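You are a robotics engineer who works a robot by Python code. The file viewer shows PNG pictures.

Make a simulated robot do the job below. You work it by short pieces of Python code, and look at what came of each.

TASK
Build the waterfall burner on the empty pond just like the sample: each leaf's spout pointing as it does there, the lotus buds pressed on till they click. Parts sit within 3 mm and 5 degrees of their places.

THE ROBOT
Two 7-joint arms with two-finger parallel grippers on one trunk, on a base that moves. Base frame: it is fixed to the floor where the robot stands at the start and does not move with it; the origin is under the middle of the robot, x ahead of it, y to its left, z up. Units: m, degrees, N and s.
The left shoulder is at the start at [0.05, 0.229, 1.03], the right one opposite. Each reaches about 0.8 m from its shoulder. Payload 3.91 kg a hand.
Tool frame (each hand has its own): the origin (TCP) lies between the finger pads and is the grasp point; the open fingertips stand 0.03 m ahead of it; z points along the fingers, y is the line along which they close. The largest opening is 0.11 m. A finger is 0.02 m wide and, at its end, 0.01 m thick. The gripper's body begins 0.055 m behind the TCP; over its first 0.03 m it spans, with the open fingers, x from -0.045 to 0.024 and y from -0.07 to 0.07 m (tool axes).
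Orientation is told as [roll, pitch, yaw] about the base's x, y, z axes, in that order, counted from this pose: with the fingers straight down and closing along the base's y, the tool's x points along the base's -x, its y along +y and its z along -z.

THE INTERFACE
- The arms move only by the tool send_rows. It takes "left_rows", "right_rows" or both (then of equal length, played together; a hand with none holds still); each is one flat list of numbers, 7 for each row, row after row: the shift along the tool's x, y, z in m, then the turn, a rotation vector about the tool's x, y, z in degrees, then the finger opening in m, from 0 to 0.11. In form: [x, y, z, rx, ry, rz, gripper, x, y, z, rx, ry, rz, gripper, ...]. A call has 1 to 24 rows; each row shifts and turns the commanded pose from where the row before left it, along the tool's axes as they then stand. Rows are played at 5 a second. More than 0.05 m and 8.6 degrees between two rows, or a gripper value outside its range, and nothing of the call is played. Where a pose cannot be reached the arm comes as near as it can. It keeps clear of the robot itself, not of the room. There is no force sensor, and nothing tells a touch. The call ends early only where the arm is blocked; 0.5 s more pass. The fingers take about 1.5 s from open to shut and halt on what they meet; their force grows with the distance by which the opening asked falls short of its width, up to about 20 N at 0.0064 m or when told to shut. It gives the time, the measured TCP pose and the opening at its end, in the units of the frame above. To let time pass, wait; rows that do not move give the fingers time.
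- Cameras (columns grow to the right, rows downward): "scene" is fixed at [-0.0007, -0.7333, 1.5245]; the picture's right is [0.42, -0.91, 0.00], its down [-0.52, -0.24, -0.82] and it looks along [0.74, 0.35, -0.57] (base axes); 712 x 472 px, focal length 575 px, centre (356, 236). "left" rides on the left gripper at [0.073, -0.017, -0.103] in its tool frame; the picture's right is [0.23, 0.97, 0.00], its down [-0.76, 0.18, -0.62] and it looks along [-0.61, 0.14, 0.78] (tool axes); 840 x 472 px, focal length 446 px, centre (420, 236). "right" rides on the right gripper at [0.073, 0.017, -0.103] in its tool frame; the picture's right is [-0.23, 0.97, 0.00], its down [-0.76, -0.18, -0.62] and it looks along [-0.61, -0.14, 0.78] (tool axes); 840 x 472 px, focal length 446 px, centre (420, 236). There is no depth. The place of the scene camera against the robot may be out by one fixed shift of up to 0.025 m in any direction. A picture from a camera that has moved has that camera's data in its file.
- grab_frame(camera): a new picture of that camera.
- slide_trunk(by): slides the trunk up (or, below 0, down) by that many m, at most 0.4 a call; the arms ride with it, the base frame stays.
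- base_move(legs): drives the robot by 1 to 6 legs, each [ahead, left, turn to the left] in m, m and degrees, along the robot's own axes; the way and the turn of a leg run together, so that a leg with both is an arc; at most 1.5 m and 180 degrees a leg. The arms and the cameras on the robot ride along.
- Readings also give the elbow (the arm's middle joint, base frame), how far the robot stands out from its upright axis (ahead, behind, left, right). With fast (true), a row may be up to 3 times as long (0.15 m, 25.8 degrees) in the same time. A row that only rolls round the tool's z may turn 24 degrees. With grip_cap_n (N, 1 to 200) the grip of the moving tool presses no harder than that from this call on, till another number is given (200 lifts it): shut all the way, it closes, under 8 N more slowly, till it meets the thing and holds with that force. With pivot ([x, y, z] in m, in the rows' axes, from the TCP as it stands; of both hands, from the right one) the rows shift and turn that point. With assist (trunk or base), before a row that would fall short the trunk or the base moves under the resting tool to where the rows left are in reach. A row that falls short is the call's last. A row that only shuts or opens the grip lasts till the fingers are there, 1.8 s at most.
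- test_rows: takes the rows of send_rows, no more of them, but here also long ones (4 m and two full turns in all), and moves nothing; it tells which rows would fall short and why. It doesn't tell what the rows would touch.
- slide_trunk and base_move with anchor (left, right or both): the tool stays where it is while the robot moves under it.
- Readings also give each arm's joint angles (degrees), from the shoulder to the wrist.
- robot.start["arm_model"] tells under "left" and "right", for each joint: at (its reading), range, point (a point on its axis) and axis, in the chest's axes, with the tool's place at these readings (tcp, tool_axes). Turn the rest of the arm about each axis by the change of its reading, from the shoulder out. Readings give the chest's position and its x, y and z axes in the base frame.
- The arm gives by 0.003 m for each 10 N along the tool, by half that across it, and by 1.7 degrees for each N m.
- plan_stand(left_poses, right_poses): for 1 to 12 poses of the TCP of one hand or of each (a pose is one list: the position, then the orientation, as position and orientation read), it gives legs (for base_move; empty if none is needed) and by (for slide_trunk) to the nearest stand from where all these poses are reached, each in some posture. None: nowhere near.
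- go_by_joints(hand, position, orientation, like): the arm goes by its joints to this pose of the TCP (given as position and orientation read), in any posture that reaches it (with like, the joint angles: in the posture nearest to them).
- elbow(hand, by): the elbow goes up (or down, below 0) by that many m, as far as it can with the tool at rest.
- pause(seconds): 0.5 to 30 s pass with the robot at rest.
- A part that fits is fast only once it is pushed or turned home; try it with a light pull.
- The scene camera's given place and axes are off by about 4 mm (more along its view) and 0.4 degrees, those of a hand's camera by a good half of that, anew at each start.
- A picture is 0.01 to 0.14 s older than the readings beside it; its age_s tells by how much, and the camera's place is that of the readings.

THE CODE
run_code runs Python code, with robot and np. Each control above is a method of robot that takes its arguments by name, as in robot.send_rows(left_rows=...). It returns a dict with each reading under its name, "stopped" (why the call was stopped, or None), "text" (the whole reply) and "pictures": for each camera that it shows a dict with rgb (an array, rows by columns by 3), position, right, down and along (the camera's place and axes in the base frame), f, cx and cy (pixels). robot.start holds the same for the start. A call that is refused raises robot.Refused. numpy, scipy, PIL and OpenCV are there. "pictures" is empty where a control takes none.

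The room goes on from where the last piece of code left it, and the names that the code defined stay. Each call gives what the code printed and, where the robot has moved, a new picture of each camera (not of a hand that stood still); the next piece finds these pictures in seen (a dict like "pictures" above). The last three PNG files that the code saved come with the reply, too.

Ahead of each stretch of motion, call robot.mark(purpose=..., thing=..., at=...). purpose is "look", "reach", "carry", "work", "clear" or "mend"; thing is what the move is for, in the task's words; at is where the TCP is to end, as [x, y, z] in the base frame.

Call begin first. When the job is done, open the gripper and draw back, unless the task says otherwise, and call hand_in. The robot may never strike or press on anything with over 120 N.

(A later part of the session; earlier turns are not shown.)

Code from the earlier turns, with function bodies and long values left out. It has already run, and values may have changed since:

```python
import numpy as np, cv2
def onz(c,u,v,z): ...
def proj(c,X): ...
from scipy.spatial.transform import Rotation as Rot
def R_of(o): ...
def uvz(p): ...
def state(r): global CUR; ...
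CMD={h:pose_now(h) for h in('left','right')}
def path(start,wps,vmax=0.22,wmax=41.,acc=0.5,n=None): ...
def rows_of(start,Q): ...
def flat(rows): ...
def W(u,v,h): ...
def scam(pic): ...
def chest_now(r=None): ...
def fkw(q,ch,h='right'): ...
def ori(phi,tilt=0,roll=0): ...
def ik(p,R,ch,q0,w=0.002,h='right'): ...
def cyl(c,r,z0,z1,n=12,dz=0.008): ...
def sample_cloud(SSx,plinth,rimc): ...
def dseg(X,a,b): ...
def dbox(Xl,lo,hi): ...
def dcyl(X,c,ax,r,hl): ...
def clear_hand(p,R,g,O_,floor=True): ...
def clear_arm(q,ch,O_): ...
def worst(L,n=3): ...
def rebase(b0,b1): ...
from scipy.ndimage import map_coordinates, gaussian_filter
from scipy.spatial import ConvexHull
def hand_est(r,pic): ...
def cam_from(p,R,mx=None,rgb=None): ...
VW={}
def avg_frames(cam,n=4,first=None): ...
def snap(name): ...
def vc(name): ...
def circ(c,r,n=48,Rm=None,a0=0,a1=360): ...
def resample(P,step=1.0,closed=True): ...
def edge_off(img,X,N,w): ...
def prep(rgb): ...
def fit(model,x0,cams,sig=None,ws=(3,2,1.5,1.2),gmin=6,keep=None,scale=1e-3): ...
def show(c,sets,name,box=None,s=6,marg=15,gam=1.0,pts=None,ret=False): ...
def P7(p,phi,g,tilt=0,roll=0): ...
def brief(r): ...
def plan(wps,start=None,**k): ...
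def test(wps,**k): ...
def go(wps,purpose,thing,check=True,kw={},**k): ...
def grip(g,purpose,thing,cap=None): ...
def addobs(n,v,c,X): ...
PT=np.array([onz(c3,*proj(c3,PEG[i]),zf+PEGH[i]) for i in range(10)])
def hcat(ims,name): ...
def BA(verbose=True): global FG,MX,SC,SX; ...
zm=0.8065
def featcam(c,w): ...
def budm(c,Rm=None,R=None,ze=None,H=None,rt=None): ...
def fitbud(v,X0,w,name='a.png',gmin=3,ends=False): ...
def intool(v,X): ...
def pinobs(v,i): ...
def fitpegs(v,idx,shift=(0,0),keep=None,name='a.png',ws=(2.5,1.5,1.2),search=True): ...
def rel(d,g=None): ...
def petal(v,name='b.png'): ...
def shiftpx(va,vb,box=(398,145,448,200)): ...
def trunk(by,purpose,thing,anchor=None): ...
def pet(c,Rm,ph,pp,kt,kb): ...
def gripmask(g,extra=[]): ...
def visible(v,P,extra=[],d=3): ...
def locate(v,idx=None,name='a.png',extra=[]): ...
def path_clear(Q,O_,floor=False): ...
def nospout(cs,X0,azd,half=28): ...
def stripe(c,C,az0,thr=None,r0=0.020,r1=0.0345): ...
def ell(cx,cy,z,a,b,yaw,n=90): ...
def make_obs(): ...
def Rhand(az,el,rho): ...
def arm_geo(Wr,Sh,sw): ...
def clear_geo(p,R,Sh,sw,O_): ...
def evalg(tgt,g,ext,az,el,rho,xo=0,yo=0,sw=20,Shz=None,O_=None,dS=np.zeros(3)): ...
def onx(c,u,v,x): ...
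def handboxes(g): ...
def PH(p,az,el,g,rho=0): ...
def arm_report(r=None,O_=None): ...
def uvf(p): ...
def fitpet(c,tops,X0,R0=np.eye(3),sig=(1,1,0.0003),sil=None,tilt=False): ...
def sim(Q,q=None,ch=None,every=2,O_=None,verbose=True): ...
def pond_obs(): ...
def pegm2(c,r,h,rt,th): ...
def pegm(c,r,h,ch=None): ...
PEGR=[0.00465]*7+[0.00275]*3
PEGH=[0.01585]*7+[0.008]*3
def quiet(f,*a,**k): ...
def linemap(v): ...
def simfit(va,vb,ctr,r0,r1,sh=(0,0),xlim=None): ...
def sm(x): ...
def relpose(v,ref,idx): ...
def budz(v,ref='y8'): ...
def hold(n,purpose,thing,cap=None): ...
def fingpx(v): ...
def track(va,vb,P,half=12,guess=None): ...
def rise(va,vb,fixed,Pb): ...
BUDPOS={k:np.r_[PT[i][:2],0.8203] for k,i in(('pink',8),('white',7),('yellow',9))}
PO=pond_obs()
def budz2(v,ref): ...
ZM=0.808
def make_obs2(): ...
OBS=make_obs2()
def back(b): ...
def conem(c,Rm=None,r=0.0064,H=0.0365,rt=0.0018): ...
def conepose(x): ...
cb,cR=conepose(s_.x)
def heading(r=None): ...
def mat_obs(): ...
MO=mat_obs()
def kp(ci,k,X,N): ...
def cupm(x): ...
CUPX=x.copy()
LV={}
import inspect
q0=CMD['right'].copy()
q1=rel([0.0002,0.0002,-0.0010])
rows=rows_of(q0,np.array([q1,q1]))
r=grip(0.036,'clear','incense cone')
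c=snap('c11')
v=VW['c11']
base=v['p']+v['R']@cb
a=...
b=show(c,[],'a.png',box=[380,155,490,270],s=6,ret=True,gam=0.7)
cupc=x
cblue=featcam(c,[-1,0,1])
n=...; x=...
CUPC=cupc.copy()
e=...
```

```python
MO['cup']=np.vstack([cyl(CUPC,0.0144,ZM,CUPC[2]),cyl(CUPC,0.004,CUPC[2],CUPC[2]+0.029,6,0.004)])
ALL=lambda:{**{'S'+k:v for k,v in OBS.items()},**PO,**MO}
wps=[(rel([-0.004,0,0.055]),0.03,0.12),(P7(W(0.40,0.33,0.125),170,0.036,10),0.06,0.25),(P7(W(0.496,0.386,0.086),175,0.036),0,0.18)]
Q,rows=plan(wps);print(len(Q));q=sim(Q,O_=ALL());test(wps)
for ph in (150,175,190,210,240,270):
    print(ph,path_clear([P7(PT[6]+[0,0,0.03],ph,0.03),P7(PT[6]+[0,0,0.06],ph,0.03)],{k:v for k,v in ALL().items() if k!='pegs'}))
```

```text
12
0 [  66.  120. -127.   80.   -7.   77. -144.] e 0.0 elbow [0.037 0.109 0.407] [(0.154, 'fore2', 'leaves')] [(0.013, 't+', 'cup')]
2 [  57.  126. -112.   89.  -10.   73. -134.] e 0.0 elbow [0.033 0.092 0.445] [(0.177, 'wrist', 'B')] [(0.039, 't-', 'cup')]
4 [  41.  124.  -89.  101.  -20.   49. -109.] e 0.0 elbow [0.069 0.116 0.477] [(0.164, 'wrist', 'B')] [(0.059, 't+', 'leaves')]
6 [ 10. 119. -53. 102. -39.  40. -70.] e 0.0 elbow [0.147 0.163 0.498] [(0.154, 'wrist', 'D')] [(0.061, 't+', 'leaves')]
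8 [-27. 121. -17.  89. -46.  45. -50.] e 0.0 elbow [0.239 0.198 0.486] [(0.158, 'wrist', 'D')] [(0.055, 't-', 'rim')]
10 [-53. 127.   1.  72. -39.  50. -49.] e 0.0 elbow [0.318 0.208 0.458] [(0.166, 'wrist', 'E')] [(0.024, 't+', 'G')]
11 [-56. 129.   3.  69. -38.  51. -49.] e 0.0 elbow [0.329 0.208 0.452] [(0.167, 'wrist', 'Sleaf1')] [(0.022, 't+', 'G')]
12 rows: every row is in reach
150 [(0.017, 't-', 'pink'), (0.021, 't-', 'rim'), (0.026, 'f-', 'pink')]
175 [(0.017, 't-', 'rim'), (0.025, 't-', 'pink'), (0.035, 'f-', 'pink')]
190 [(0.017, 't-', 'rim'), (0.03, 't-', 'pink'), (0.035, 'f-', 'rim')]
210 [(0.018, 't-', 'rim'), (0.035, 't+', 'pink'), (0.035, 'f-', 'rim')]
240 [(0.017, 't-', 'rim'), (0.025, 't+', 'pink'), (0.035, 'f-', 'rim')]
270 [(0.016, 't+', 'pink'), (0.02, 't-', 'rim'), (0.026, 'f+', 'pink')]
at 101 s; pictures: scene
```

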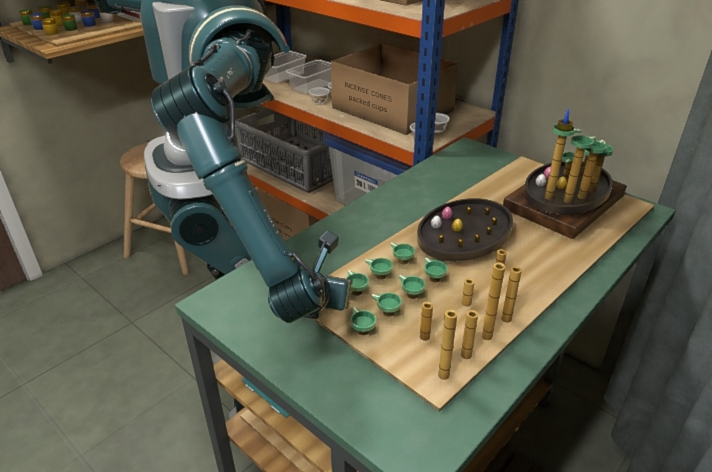

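```python
r=go(wps,'reach','shortest stem',kw=dict(grip_cap_n=10))
c=snap('g1');arm_report(O_=ALL())
def stemm(T,L,ax=None,r=0.009):
    T=np.asarray(T,float)
    if ax is None:return np.vstack([circ(T,r),circ(T-[0,0,L],r)])
    ax=ax/np.linalg.norm(ax);Rm=Rot.align_vectors([ax],[[0,0,1]])[0].as_matrix()
    return np.vstack([circ(T,r,48,Rm),circ(T-ax*L,r,48,Rm)])
ST={'G':(0.496,0.386,0.034),'F':(0.355,0.400,0.054),'A':(0.236,0.397,0.074),'C':(0.249,0.474,0.094),'E':(0.369,0.478,0.114),'B':(0.187,0.471,0.134),'D':(0.308,0.475,0.154)}
STP={k:W(*s_) for k,s_ in ST.items()}
show(c,[stemm(STP['G'],0.034),stemm(STP['F'],0.054)],'a.png',box=[0,0,840,472],s=1.7)
show(c,[stemm(STP['G'],0.034)],'b.png',marg=25)
```

```text
12 rows: every row is in reach
Traceback (most recent call last):
  File "code111", line 2, in <module>
    r=go(wps,'reach','shortest stem',kw=dict(grip_cap_n=10))
  File "code28", line 20, in go
    r=state(robot.send_rows(right_rows=flat(rows[i:i+24]),**kw))
            ~~~~~~~~~~~~~~~^^^^^^^^^^^^^^^^^^^^^^^^^^^^^^^^^^^^
Refused: row 4 steps farther than a row can; nothing moved
at 101 s; pictures: scene
```

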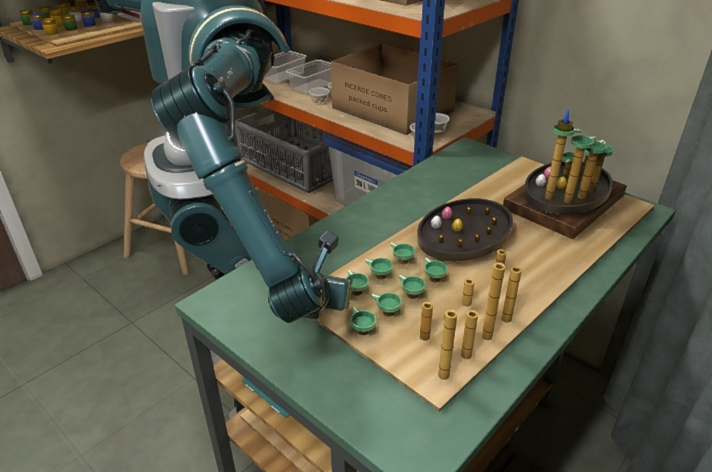

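```python
wps=[(rel([-0.004,0,0.055]),0.03,0.12),(P7(W(0.40,0.33,0.125),170,0.036,10),0.06,0.22),(P7(W(0.496,0.386,0.086),175,0.036),0,0.18)]
r=go(wps,'reach','shortest stem',kw=dict(grip_cap_n=10))
c=snap('g1');arm_report(O_=ALL())
def stemm(T,L,ax=None,r=0.009):
    T=np.asarray(T,float)
    if ax is None:return np.vstack([circ(T,r),circ(T-[0,0,L],r)])
    ax=ax/np.linalg.norm(ax);Rm=Rot.align_vectors([ax],[[0,0,1]])[0].as_matrix()
    return np.vstack([circ(T,r,48,Rm),circ(T-ax*L,r,48,Rm)])
ST={'G':(0.496,0.386,0.034),'F':(0.355,0.400,0.054),'A':(0.236,0.397,0.074),'C':(0.249,0.474,0.094),'E':(0.369,0.478,0.114),'B':(0.187,0.471,0.134),'D':(0.308,0.475,0.154)}
STP={k:W(*s_) for k,s_ in ST.items()}
show(c,[stemm(STP['G'],0.034),stemm(STP['F'],0.054)],'a.png',box=[0,0,840,472],s=1.7)
show(c,[stemm(STP['G'],0.034)],'b.png',marg=25)
```

```text
13 rows: every row is in reach
t 104.1 stopped None | uvh [0.498 0.386 0.084] err mm [ 2.1 -1.  -2.1] deg [ 0.25 -0.26  0.1 ] grip 0.0364
   q [-57.7, 124.9, 10.1, 68.0, -45.3, 54.3, -45.7] elbow [0.315 0.213 0.441] chest z 1.1672
   clear arm [(0.166, 'wrist', 'Sleaf1'), (0.167, 'wrist', 'E')] hand [(0.021, 't-', 'G'), (0.021, 't+', 'G'), (0.029, 't-', 'rim')]
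at 104 s; pictures: scene, right, a.png, b.png
```

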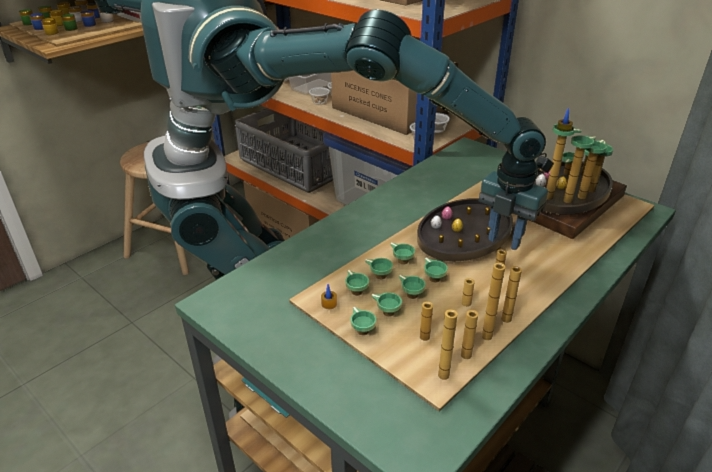

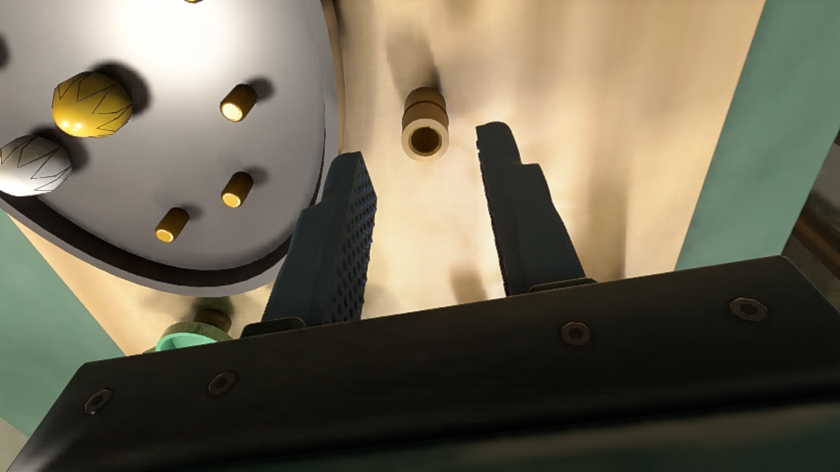

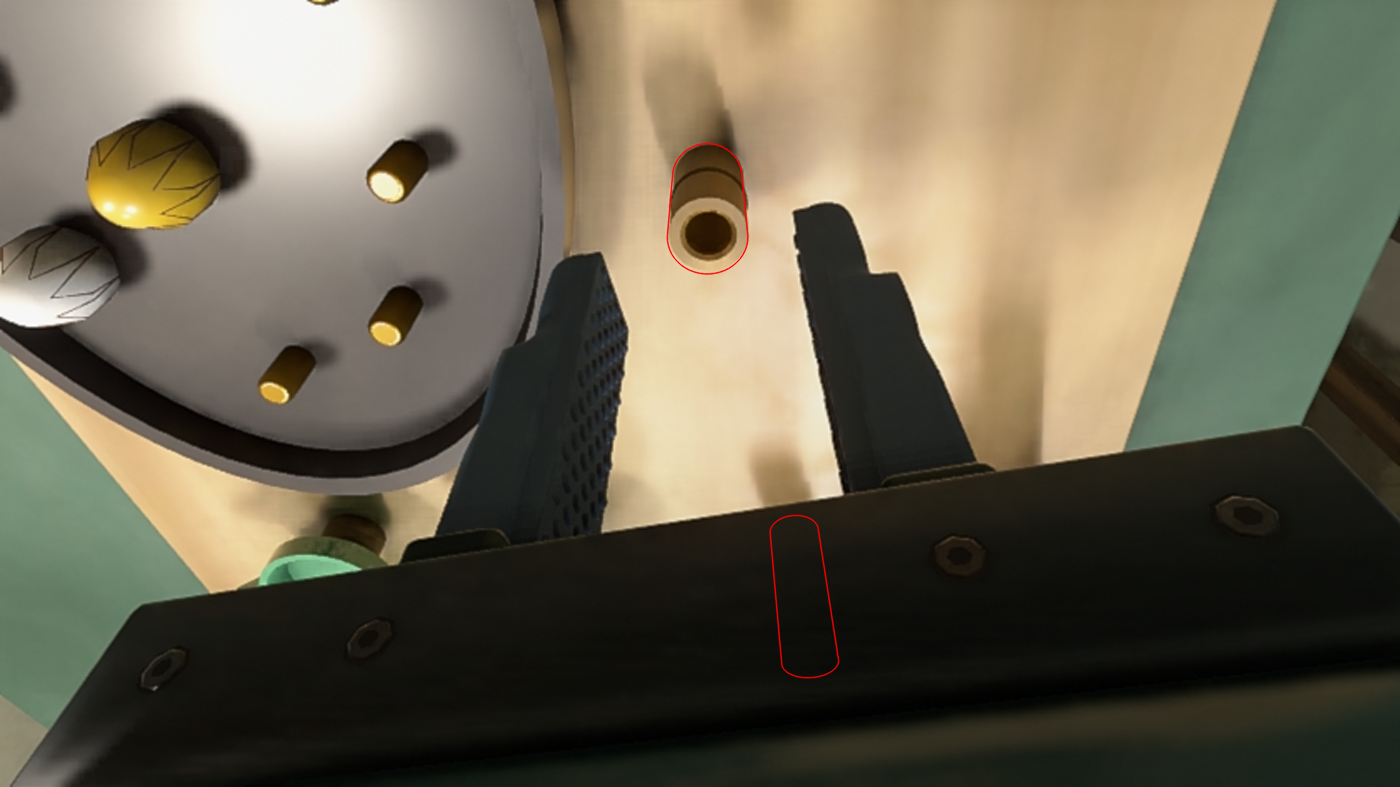

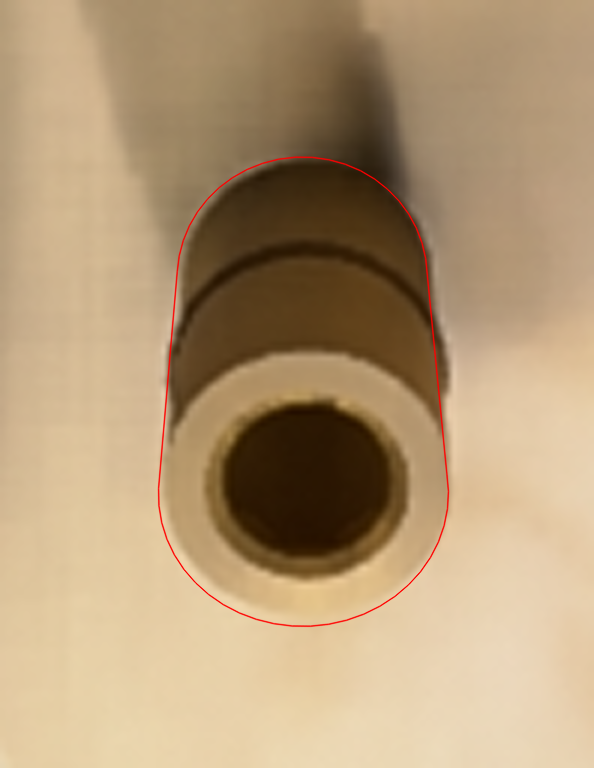

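```python
o_=fitpegs('g1',[0,1,2],name='b.png')
c=vc('g1');T0=STP['G']+[0,0,0.001]
def mdl(x):return [circ(x[:3],x[3]),circ(x[:3]-[0,0,0.001],x[4]),stemm(x[:3],x[2]-ZM,None,x[5]),circ(x[:3],x[5])]
qc=proj(c,T0)
def kp(ci,k,X,N):
    if k==2:return N[:,1]<0.3
    if k==3:return N[:,1]<-0.4
    return np.ones(len(X),bool)
x,e,n=fit(mdl,np.r_[T0,0.0063,0.0052,0.009],c,sig=[.01,.01,.003,.001,.001,.001],keep=kp,ws=(2,1.3,1.0));print(uvf(x[:3]),x,e,n,'len',x[2]-ZM)
show(c,mdl(x),'a.png',marg=15,s=10)
print('in tool',np.round(intool('g1',x[:3])*1000,1))
```

```text
g1 0 d mm [ 0.24 -1.29] [ 4.62 15.49] 0.1 104
g1 1 d mm [ 0.11 -0.82] [ 4.63 15.45] 0.11 103
g1 2 d mm [-0.02 -0.81] [ 4.59 15.36] 0.1 111
[0.49620798 0.38630264] [ 0.9443633  -0.61049855  0.83977952  0.00617817  0.00530913  0.00905334] 0.2372618782476934 387 len 0.031779522335004584
in tool [-2.5  0.2 50.8]
at 104 s; pictures: b.png, a.png
```

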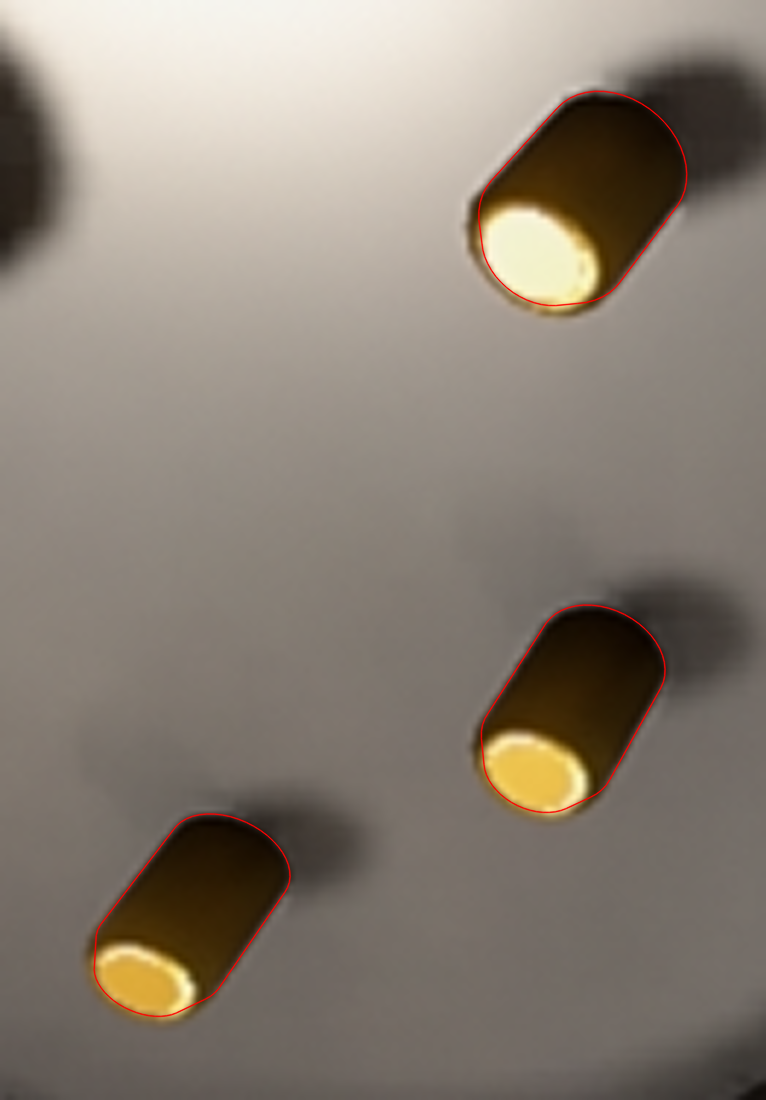

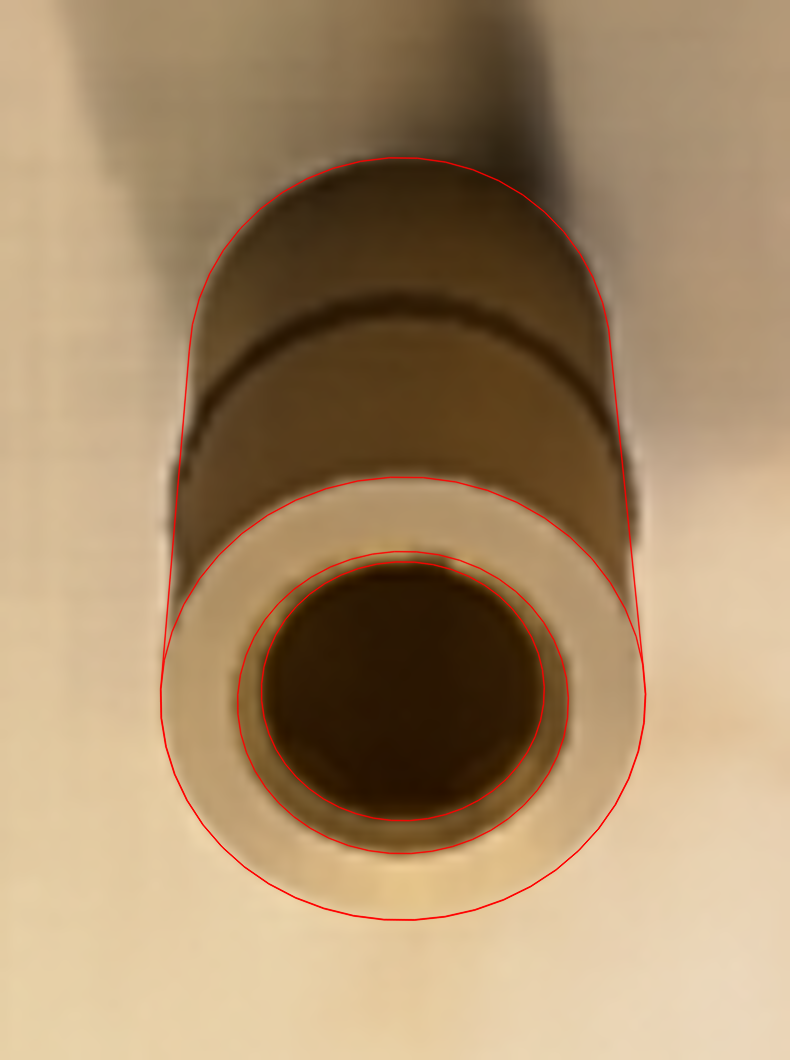

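```python
GT=x[:3].copy()
prev=None
for k,w in VW.items():
    if 'cmd' not in w or w['cmd'] is None:continue
    e=(w['p0']-w['cmd'][:3])*1000
    if prev is not None:print(k,'step',np.round((w['cmd'][:3]-prev)*1000),'err',np.round(e,1))
    prev=w['cmd'][:3]
```

```text
v4 step [227. -75. -92.] err [ 0.1 -0.3  1.8]
v5 step [ -3.   2. -68.] err [ 0.8 -1.6  1.1]
v6 step [-221.   46.   47.] err [ 0.9  0.1 -0.6]
v7 step [  0.  -1. -19.] err [ 0.5  0.7 -1.3]
v8 step [-1. -1. -5.] err [ 0.6 -0.4 -0.1]
v9 step [-0.  1. -9.] err [0.9 0.4 2.8]
v10 step [ 0.  0. -3.] err [1.3 0.6 5.5]
v11 step [ 0.  0. 10.] err [ 2.1 -0.5 -0.7]
w1 step [ 281. -101.   18.] err [ 1.7 -0.3 -0.8]
w2 step [ -1.   1. -37.] err [1.7 0.6 0.2]
w3 step [-323.  112.   45.] err [3.1 1.1 0.2]
w4 step [ -1.  -1. -19.] err [3.  0.6 0.3]
w5 step [  0.   0. -17.] err [2.5 1.2 5.3]
w6 step [0. 0. 9.] err [ 1.6 -0.   0.6]
s1 step [ 182. -254.  283.] err [ 2.3 -1.6 -2.3]
y1 step [ -10.  -84. -105.] err [ 0.8 -1.9 -1. ]
y2 step [  24.   -4. -169.] err [ 1.9 -1.8 -1.8]
y3 step [ 22.  -6. -26.] err [ 1.8 -0.1 -1.8]
y4 step [0. 0. 0.] err [ 0.6 -1.7 -2. ]
y5 step [-54.  11.  65.] err [ 0.6 -2.3 -0.7]
y6 step [-165.  283.  -33.] err [ 1.8  0.3 -0.4]
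y7 step [-0. -1. -8.] err [ 1.2  0.  -0.1]
y8 step [  1.   1. -16.] err [ 1.  -0.6  4.4]
y9 step [-1. -1.  9.] err [0.5 0.1 0.9]
y10 step [0. 0. 3.] err [0.6 0.  0.8]
y11 step [0. 0. 6.] err [ 1.2 -0.6  0.4]
y12 step [ -0.   0. -13.] err [ 1.4 -0.5  1.5]
y13 step [ 1.  1. -4.] err [ 0.6 -1.8  5.9]
y14 step [-1. -1.  5.] err [ 1.6 -0.8 -0.1]
y15 step [0. 0. 3.] err [ 1.7 -0.8 -0.9]
y16 step [0. 0. 2.] err [ 1.4 -1.   0.3]
w7 step [-4. 42. -6.] err [ 0.9 -0.3 -0.5]
w8 step [0. 0. 0.] err [ 1.  -0.3 -0.6]
w9 step [ 0.  0. 11.] err [ 1.5 -1.2 -0.1]
w10 step [  1.   2. -17.] err [ 0.8 -2.3  4.2]
w11 step [-1. -1.  5.] err [ 1.  -0.5  0. ]
w12 step [0. 0. 3.] err [ 0.9 -0.4 -0.6]
w13 step [0. 0. 2.] err [ 1.5 -0.9 -0.9]
c1 step [ 207. -367.   29.] err [ 1.6 -4.  -0.6]
c2 step [ 50.  -7. -25.] err [ 1.4 -1.5 -1.8]
c3 step [21. -3. -9.] err [ 1.3 -1.3 -1.6]
c4 step [0. 0. 0.] err [ 1.6 -0.7 -2.2]
c5 step [-160.   26.   80.] err [-0.2 -2.6 -1.2]
c6 step [-497.  139.  155.] err [ 2.3 -3.2 -2.3]
c7 step [  10.  309. -188.] err [ 2.1 -2.  -1.6]
c8 step [0. 0. 0.] err [ 2.1 -2.  -1.6]
c9 step [ 57.  14. -20.] err [ 2.1 -2.4 -0.2]
c10 step [  0.  -0. -14.] err [ 1.7 -1.1  0.1]
c11 step [ 0.  0. -1.] err [ 1.3 -0.9  0.2]
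g1 step [ 262. -252.   25.] err [ 2.4 -1.  -1.9]
at 104 s; pictures: none, as the robot has not moved
```

```python
E0=np.array([0.0012,-0.0006,-0.0003])
def aim(v,P,g=None,k=0.4):
    """command pose that should bring the TCP to P (as seen from view v)"""
    w=VW[v];e=w['p']-w['cmd'][:3];e=e+k*(E0+(w['p']-w['p0'])-e);q=CMD['right'].copy();q[:3]=np.asarray(P)-e
    if g is not None:q[6]=g
    return q
v=VW['g1'];P=GT-v['R']@[0,0,0.012]
r=go([(aim('g1',P,0.028),0,0.08)],'reach','shortest stem')
def stemtop(v,T0,L=None,sigz=0.003,name='a.png',ax=None):
    c=vc(v)
    def mdl(x):
        Rm=None if ax is None else Rot.align_vectors([ax],[[0,0,1]])[0].as_matrix()
        return [circ(x[:3],0.0062,48,Rm),circ(x[:3]-[0,0,0.001],0.0053,48,Rm),circ(x[:3],0.00905,48,Rm)]
    gm=cv2.dilate(gripmask(VW[v]['grip']),np.ones((3,3),np.uint8))
    def kp(ci,k,X,N):
        m=gm[np.clip(X[:,1].round().astype(int),0,471),np.clip(X[:,0].round().astype(int),0,839)]==0
        return m&(N[:,1]<-0.4) if k==2 else m
    # coarse: darkest disc
    g_=gaussian_filter(c['rgb'].astype(np.float32).sum(2),1.0);q=proj(c,circ(T0,0.0042,24));qo=proj(c,circ(T0,0.0076,24));best=(-1e9,0,0)
    for dx in range(-14,15):
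        for dy in range(-14,15):
            s_=np.median(map_coordinates(g_,(qo+[dx,dy]).T[::-1],order=1))-np.percentile(map_coordinates(g_,(q+[dx,dy]).T[::-1],order=1),85)
            if s_>best[0]:best=(s_,dx,dy)
    T1=onz(c,*(proj(c,T0)+best[1:]),T0[2])
    x,e,n=fit(mdl,T1,c,sig=[.01,.01,sigz],keep=kp,ws=(2,1.3,1.0))
    if name:show(c,mdl(x),name,marg=25,s=8)
    print(v,'top',np.round(x,4),'d',np.round((x-T0)*1000,1),'in tool',np.round(intool(v,x)*1000,1),round(e,2),n)
    return x
c=snap('g2');x=stemtop('g2',GT)
```

```text
4 rows: every row is in reach
t 105.4 stopped None | uvh [0.496 0.388 0.046] err mm [ 0.9 -1.9 -0.3] deg [ 0.25 -0.26  0.  ] grip 0.0282
   q [-65.9, 125.3, 13.1, 65.0, -43.3, 50.6, -47.5] elbow [0.328 0.22  0.416] chest z 1.1672
g2 top [ 0.9444 -0.6105  0.8413] d [ 0.  -0.   1.5] in tool [ 0.2 -1.1 11.5] 0.15 291
at 105 s; pictures: scene, right, a.png
```

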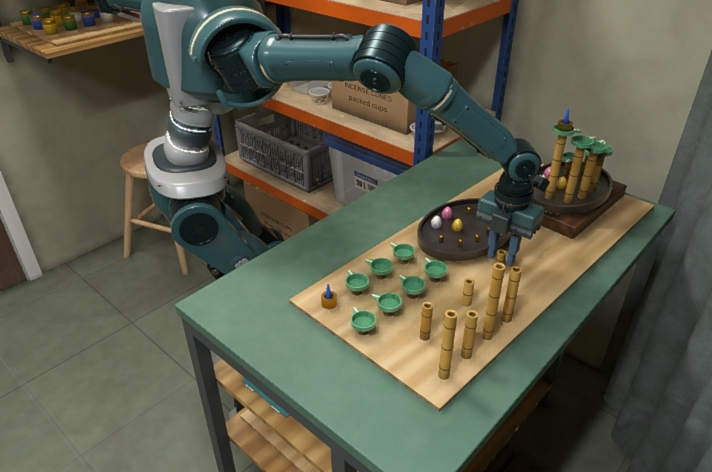

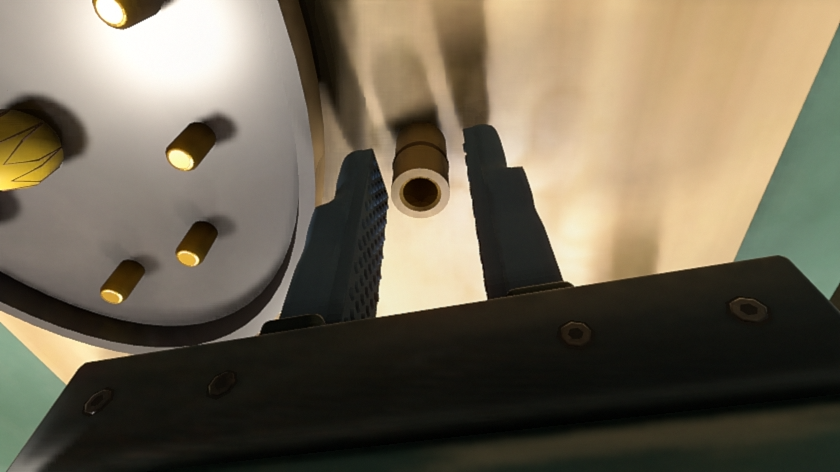

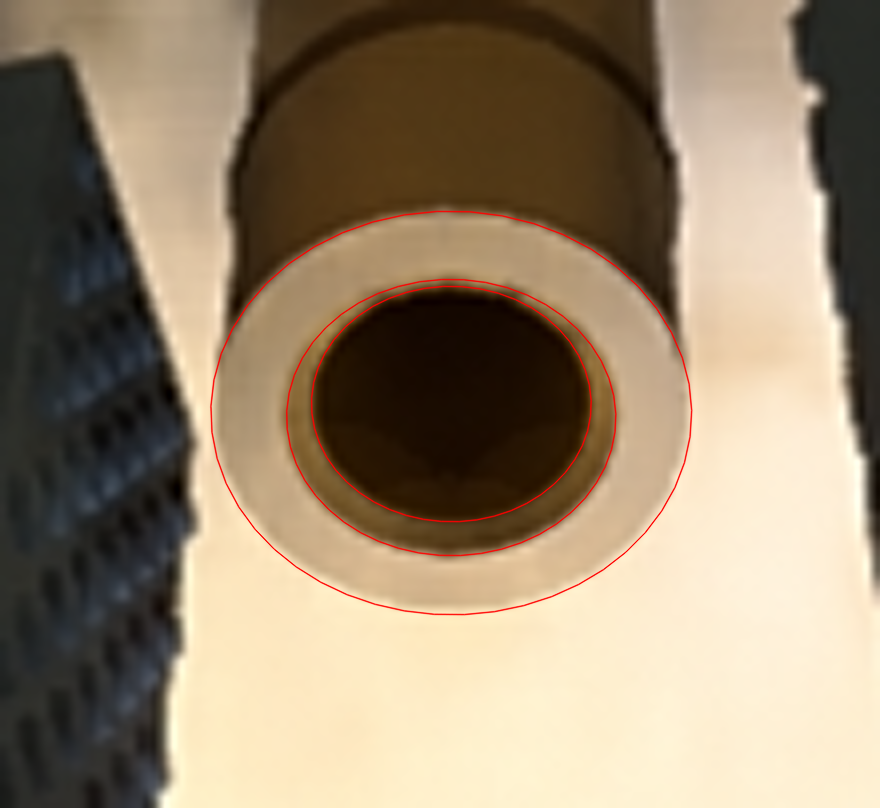

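```python
def close_on(dt,thing,g1,cap=None,g=0.0):
    """shift by dt (tool axes) while the fingers come in, then shut"""
    R_=R_of(CMD['right'][3:6]);q=rel(R_@np.array(dt,float),g)
    robot.mark(purpose='reach',thing=thing,at=[round(float(x),4) for x in q[:3]])
    rows=([*map(float,dt),0,0,0,g1] if np.linalg.norm(dt)>0 else [])+[0,0,0,0,0,0,g]
    r=state(robot.send_rows(right_rows=rows,**({} if cap is None else dict(grip_cap_n=cap))));CMD['right']=q;brief(r);return r
r=close_on([0,-0.0008,0],'shortest stem',0.024)
c=snap('g3');x=stemtop('g3',x)
```

```text
t 106.6 stopped None | uvh [0.496 0.386 0.046] err mm [ 1.7 -1.5 -0.5] deg [ 0.25 -0.26  0.  ] grip 0.017
   q [-65.6, 125.3, 12.9, 65.5, -43.5, 50.4, -47.2] elbow [0.327 0.219 0.417] chest z 1.1672
g3 top [ 0.9447 -0.6102  0.8412] d [ 0.3  0.3 -0.1] in tool [ 0.1 -0.1 11.1] 0.15 235
at 107 s; pictures: scene, right, a.png
```

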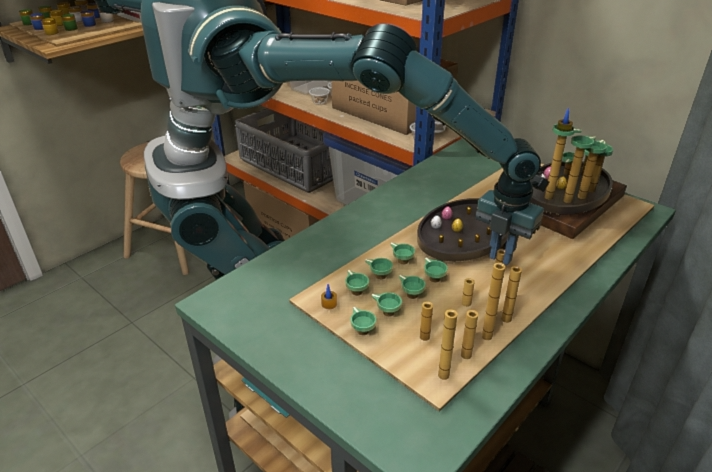

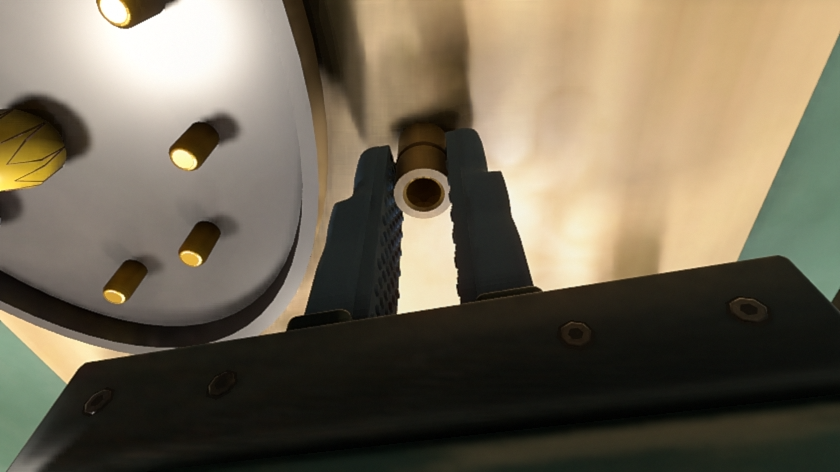

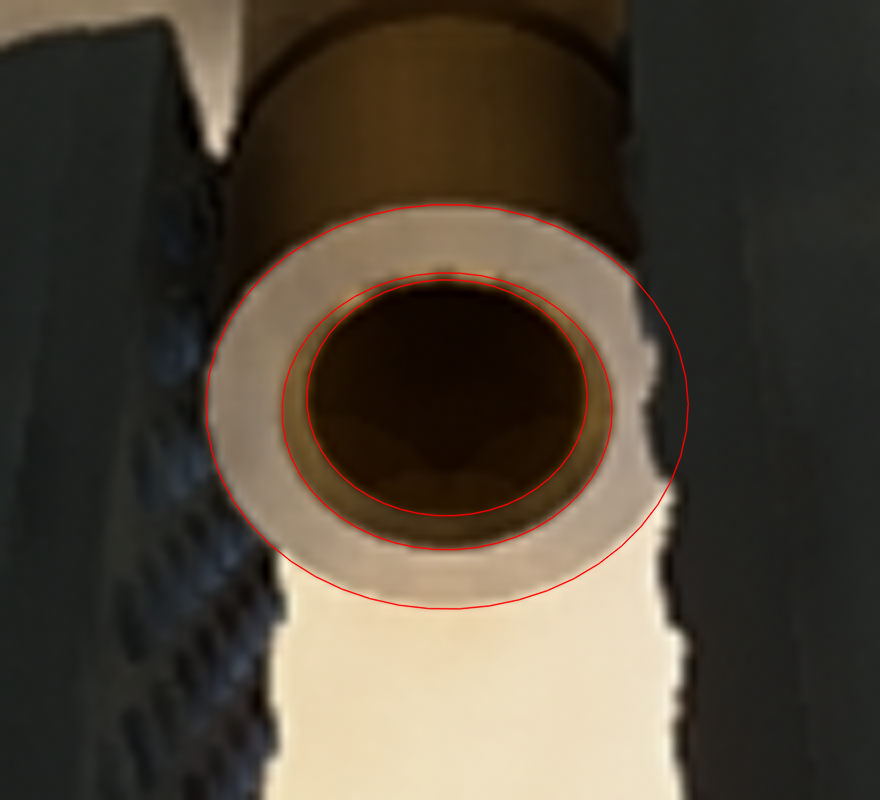

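```python
SIN=intool('g3',x);SLEN=0.033
hv=PT[6]+[0,0,0.014+SIN[2]+SLEN]-E0
wps=[(rel([0,0,0.022]),0,0.06),(rel([0,0,0.056]),0.025,0.15),(P7(hv+[0,0,0.012],200,0),0.012,0.18),(P7(hv,200,0),0,0.08)]
Q,rows=plan(wps);print(np.round([uvz(q[:3]) for q in Q],3).tolist());print(path_clear(Q[4:],{k:v for k,v in ALL().items() if k!='G'}))
r=go(wps,'carry','shortest stem')
del MO['G']
c=snap('g4');x=stemtop('g4',VW['g4']['p']+VW['g4']['R']@SIN,name=None)
show(c,[stemm(x,SLEN)]+[pegm(PT[i],PEGR[i],PEGH[i]) for i in range(7)],'a.png',box=[200,0,700,300])
```

```text
[[0.494, 0.385, 0.054], [0.494, 0.385, 0.065], [0.494, 0.385, 0.08], [0.502, 0.375, 0.101], [0.521, 0.348, 0.102], [0.54, 0.321, 0.102], [0.559, 0.294, 0.102], [0.578, 0.267, 0.102], [0.592, 0.247, 0.098], [0.593, 0.246, 0.09]]
[(0.028, 't+', 'pegs'), (0.028, 't-', 'pegs'), (0.036, 't+', 'pegs')]
10 rows: every row is in reach
t 109.1 stopped None | uvh [0.595 0.247 0.091] err mm [ 1.5 -1.6  0.6] deg [0.14 0.02 0.3 ] grip 0.0169
   q [-56.0, 138.5, 15.2, 87.7, -52.0, 46.8, 7.9] elbow [0.376 0.188 0.477] chest z 1.1675
g4 top [ 1.0816 -0.5082  0.8857] d [-0.1  0.1 -0.2] in tool [-0.1 -0.1 11.3] 0.22 223
at 109 s; pictures: scene, right, a.png
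```

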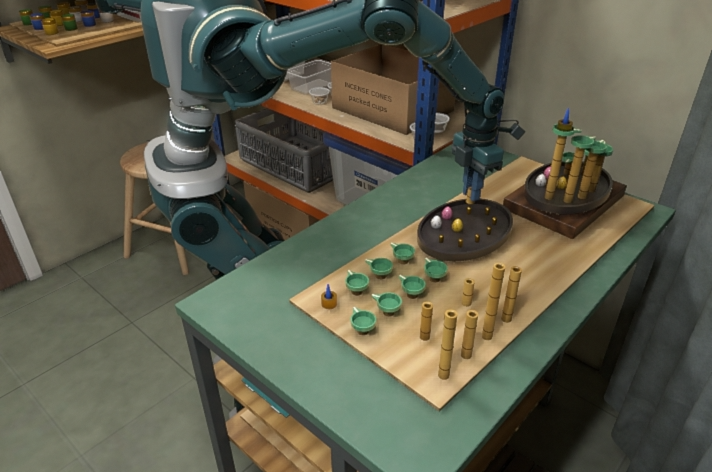

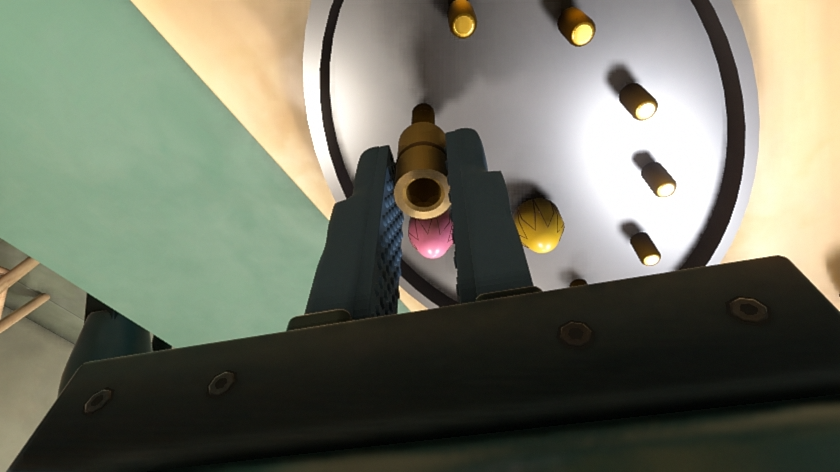

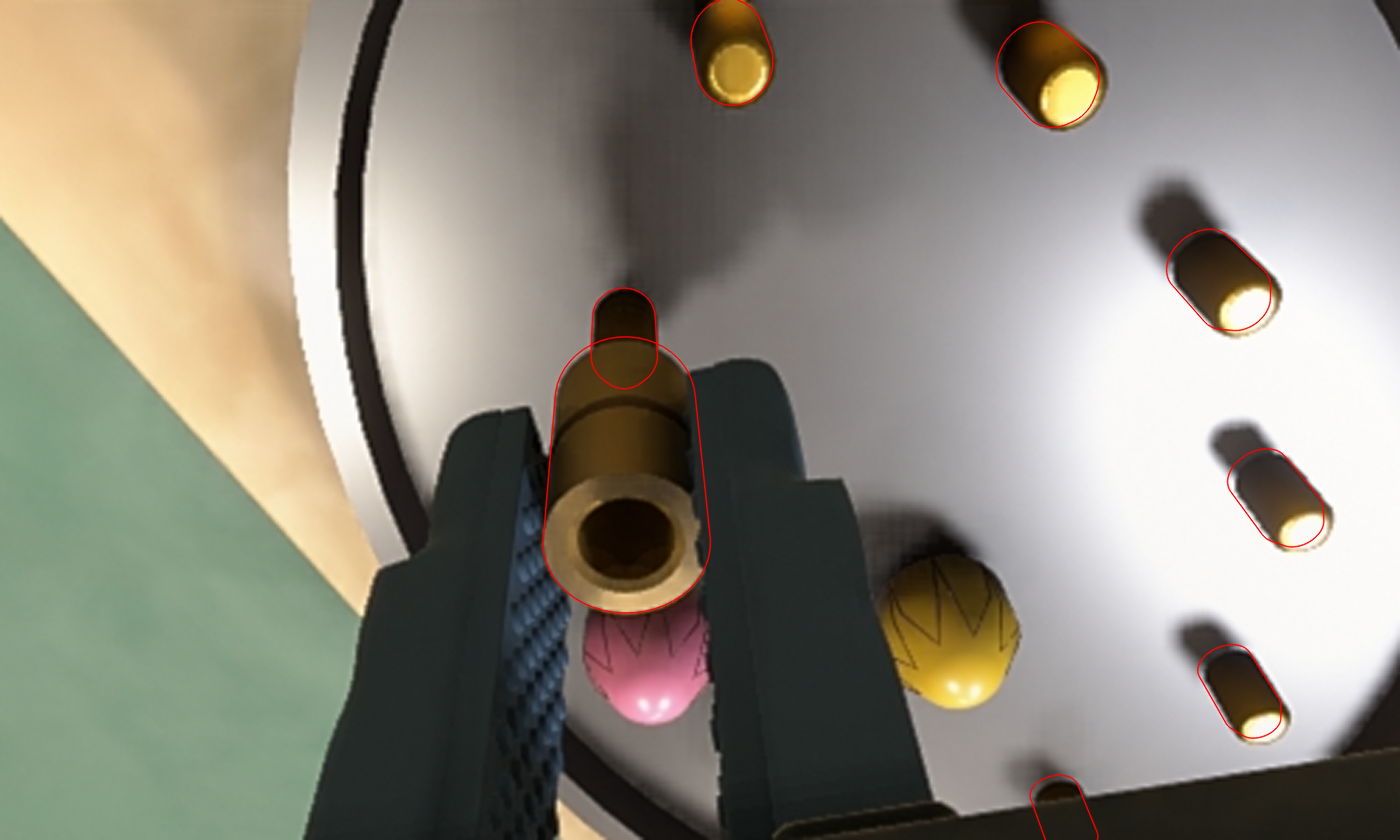

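```python
def pegm3(c,r=0.00465,h=0.01585):return np.vstack([circ([c[0],c[1],c[2]-h],r),circ([c[0],c[1],c[2]-0.0018],r),circ([c[0],c[1],c[2]-0.0006],r-0.0005),circ(c,r-0.0013)])
def hullmask(c,sets,d=1):
    m=np.zeros((472,840),np.uint8)
    for P in sets:
        q=proj(c,P);cv2.fillConvexPoly(m,q[ConvexHull(q).vertices].round().astype(np.int32),1)
    return cv2.dilate(m,np.ones((2*d+1,2*d+1),np.uint8)) if d else m
def free(m,X):return m[np.clip(X[:,1].round().astype(int),0,471),np.clip(X[:,0].round().astype(int),0,839)]==0
def pondfit(v,idx,occ=[],name='a.png',sigz=0.003,s0=(0,0,0),each=True):
    c=vc(v);m=cv2.dilate(gripmask(VW[v]['grip']),np.ones((5,5),np.uint8))|hullmask(c,occ,2)
    idx=[i for i in idx if free(m,proj(c,pegm3(PT[i]))).mean()>0.15 and 0<proj(c,PT[i])[1]<470 and 0<proj(c,PT[i])[0]<838]
    ctr=PT[idx].mean(0)
    def mv(x,i):return PT[i]+x[:3]+x[3]*10*np.cross([0,0,1],PT[i]-ctr)
    x,e,n=fit(lambda x:[pegm3(mv(x,i)) for i in idx],np.r_[s0,0],c,sig=[.005,.005,sigz,0.0005],keep=lambda ci,k,X,N:free(m,X),ws=(3,2,1.5,1.2),gmin=4)
    print(v,'pegs',idx,'shift mm',np.round(x[:3]*1000,2),'yaw',round(np.degrees(x[3]*10),2),round(e,2),n)
    out={i:mv(x,i) for i in range(7)};ims=[]
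    if each:
        for i in idx:
            P=out[i];z,e,n=fit(lambda z:[pegm3([z[0],z[1],P[2]])],P[:2],c,sig=[.002,.002],keep=lambda ci,k,X,N:free(m,X),ws=(1.5,1.2),gmin=4)
            print('   ',i,np.round((z-P[:2])*1000,2),round(e,2),n);ims.append(show(c,[pegm3(P)],None,marg=8,s=6,ret=True,gam=0.7))
        if name:hcat(ims,name)
    return out
PP=pondfit('g4',range(7),[stemm(x,SLEN)])
def stembot(v,T,L,name='b.png',sigL=0.0005,ax0=(0,0),occ=[],sig=0.003):
    c=vc(v);m=cv2.dilate(gripmask(VW[v]['grip']),np.ones((3,3),np.uint8))|hullmask(c,occ,1)
    def mdl(z):return [stemm(T,z[2],np.array([-z[0],-z[1],z[2]]),0.00905)]
    qt=proj(c,T);qb=proj(c,T-[0,0,L])
    z,e,n=fit(mdl,[ax0[0],ax0[1],L],c,sig=[sig,sig,sigL],keep=lambda ci,k,X,N:free(m,X)&(X[:,1]<qb[1]+0.6*(qt[1]-qb[1])),ws=(3,2,1.3,1.0),gmin=4)
    B=T+[z[0],z[1],-z[2]];print(v,'bottom',np.round(B,4),'lean mm',np.round(z*1000,2),round(e,2),n)
    if name:show(c,mdl(z),name,marg=25,s=7,gam=0.7)
    return B
Bt=stembot('g4',x,0.0325)
print('peg - bottom mm',np.round((PP[6]-Bt)*1000,2))
```

```text
g4 pegs [1, 2, 3, 4, 5, 6] shift mm [ 0.3  -0.41  1.88] yaw -0.01 0.28 579
    1 [-0.16 -0.04] 0.26 99
    2 [-0.16 -0.02] 0.28 109
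    3 [-0.16  0.12] 0.15 117
    4 [0.13 0.01] 0.17 118
    5 [ 0.5  -0.31] 0.24 89
    6 [-0.06 -0.16] 0.11 46
g4 bottom [ 1.0813 -0.5079  0.8532] lean mm [-0.38  0.31 32.52] 0.13 67
peg - bottom mm [ -0.47   0.71 -13.17]
at 109 s; pictures: a.png, b.png
```

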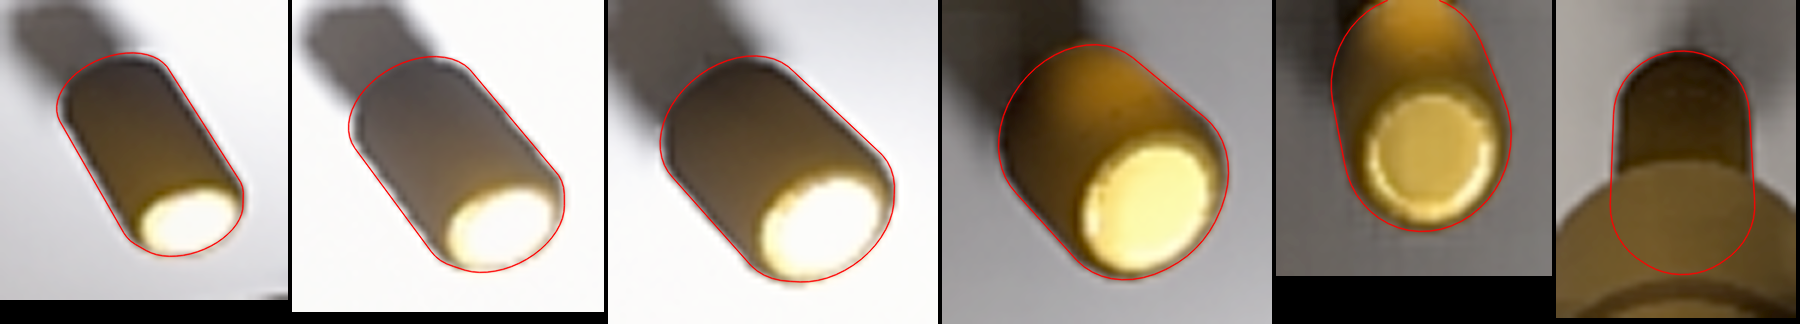

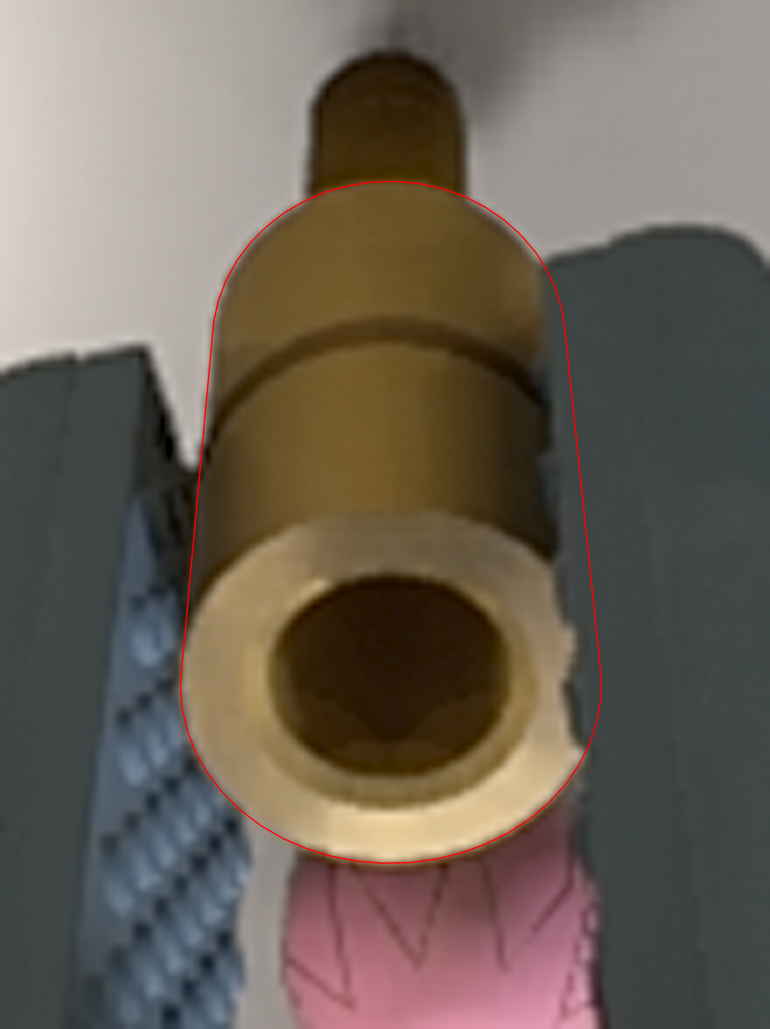

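```python
v=VW['g4'];d=PP[6]-Bt
q1=aim('g4',v['p']+d+[0,0,0.004]);q2=q1.copy();q2[2]-=0.004+0.01585+0.0005
r=go([(q1,0.002,0.05),(q2,0,0.035)],'carry','shortest stem')
c=snap('g5');x=stemtop('g5',VW['g5']['p']+VW['g5']['R']@SIN,name=None)
PP5=pondfit('g5',range(6),[stemm(x,SLEN)],s0=(0,0,0.0018),each=False)
print('top over floor',x[2]-(PP5[6][2]-0.01585),'top - peg',np.round((x-PP5[6])*1000,2))
Bt=stembot('g5',x,0.032)
```

```text
5 rows: every row is in reach
t 110.3 stopped None | uvh [0.595 0.247 0.061] err mm [ 1.9 -1.8  0.3] deg [0.28 0.04 0.3 ] grip 0.0169
   q [-60.7, 139.1, 15.8, 86.1, -52.1, 43.6, 7.8] elbow [0.388 0.19  0.46 ] chest z 1.1675
g5 top [ 1.0819 -0.5087  0.8575] d [ 0.6 -0.6  1.1] in tool [ 0.9  0.  10. ] 0.23 234
g5 pegs [2, 3, 4, 5] shift mm [ 0.33 -0.49  1.26] yaw -0.06 0.2 538
top over floor 0.03392980293807191 top - peg [ 1.   -1.41 18.08]
g5 bottom [ 1.0808 -0.5078  0.8255] lean mm [-1.02  0.89 31.99] 0.2 63
at 110 s; pictures: scene, right, b.png
```

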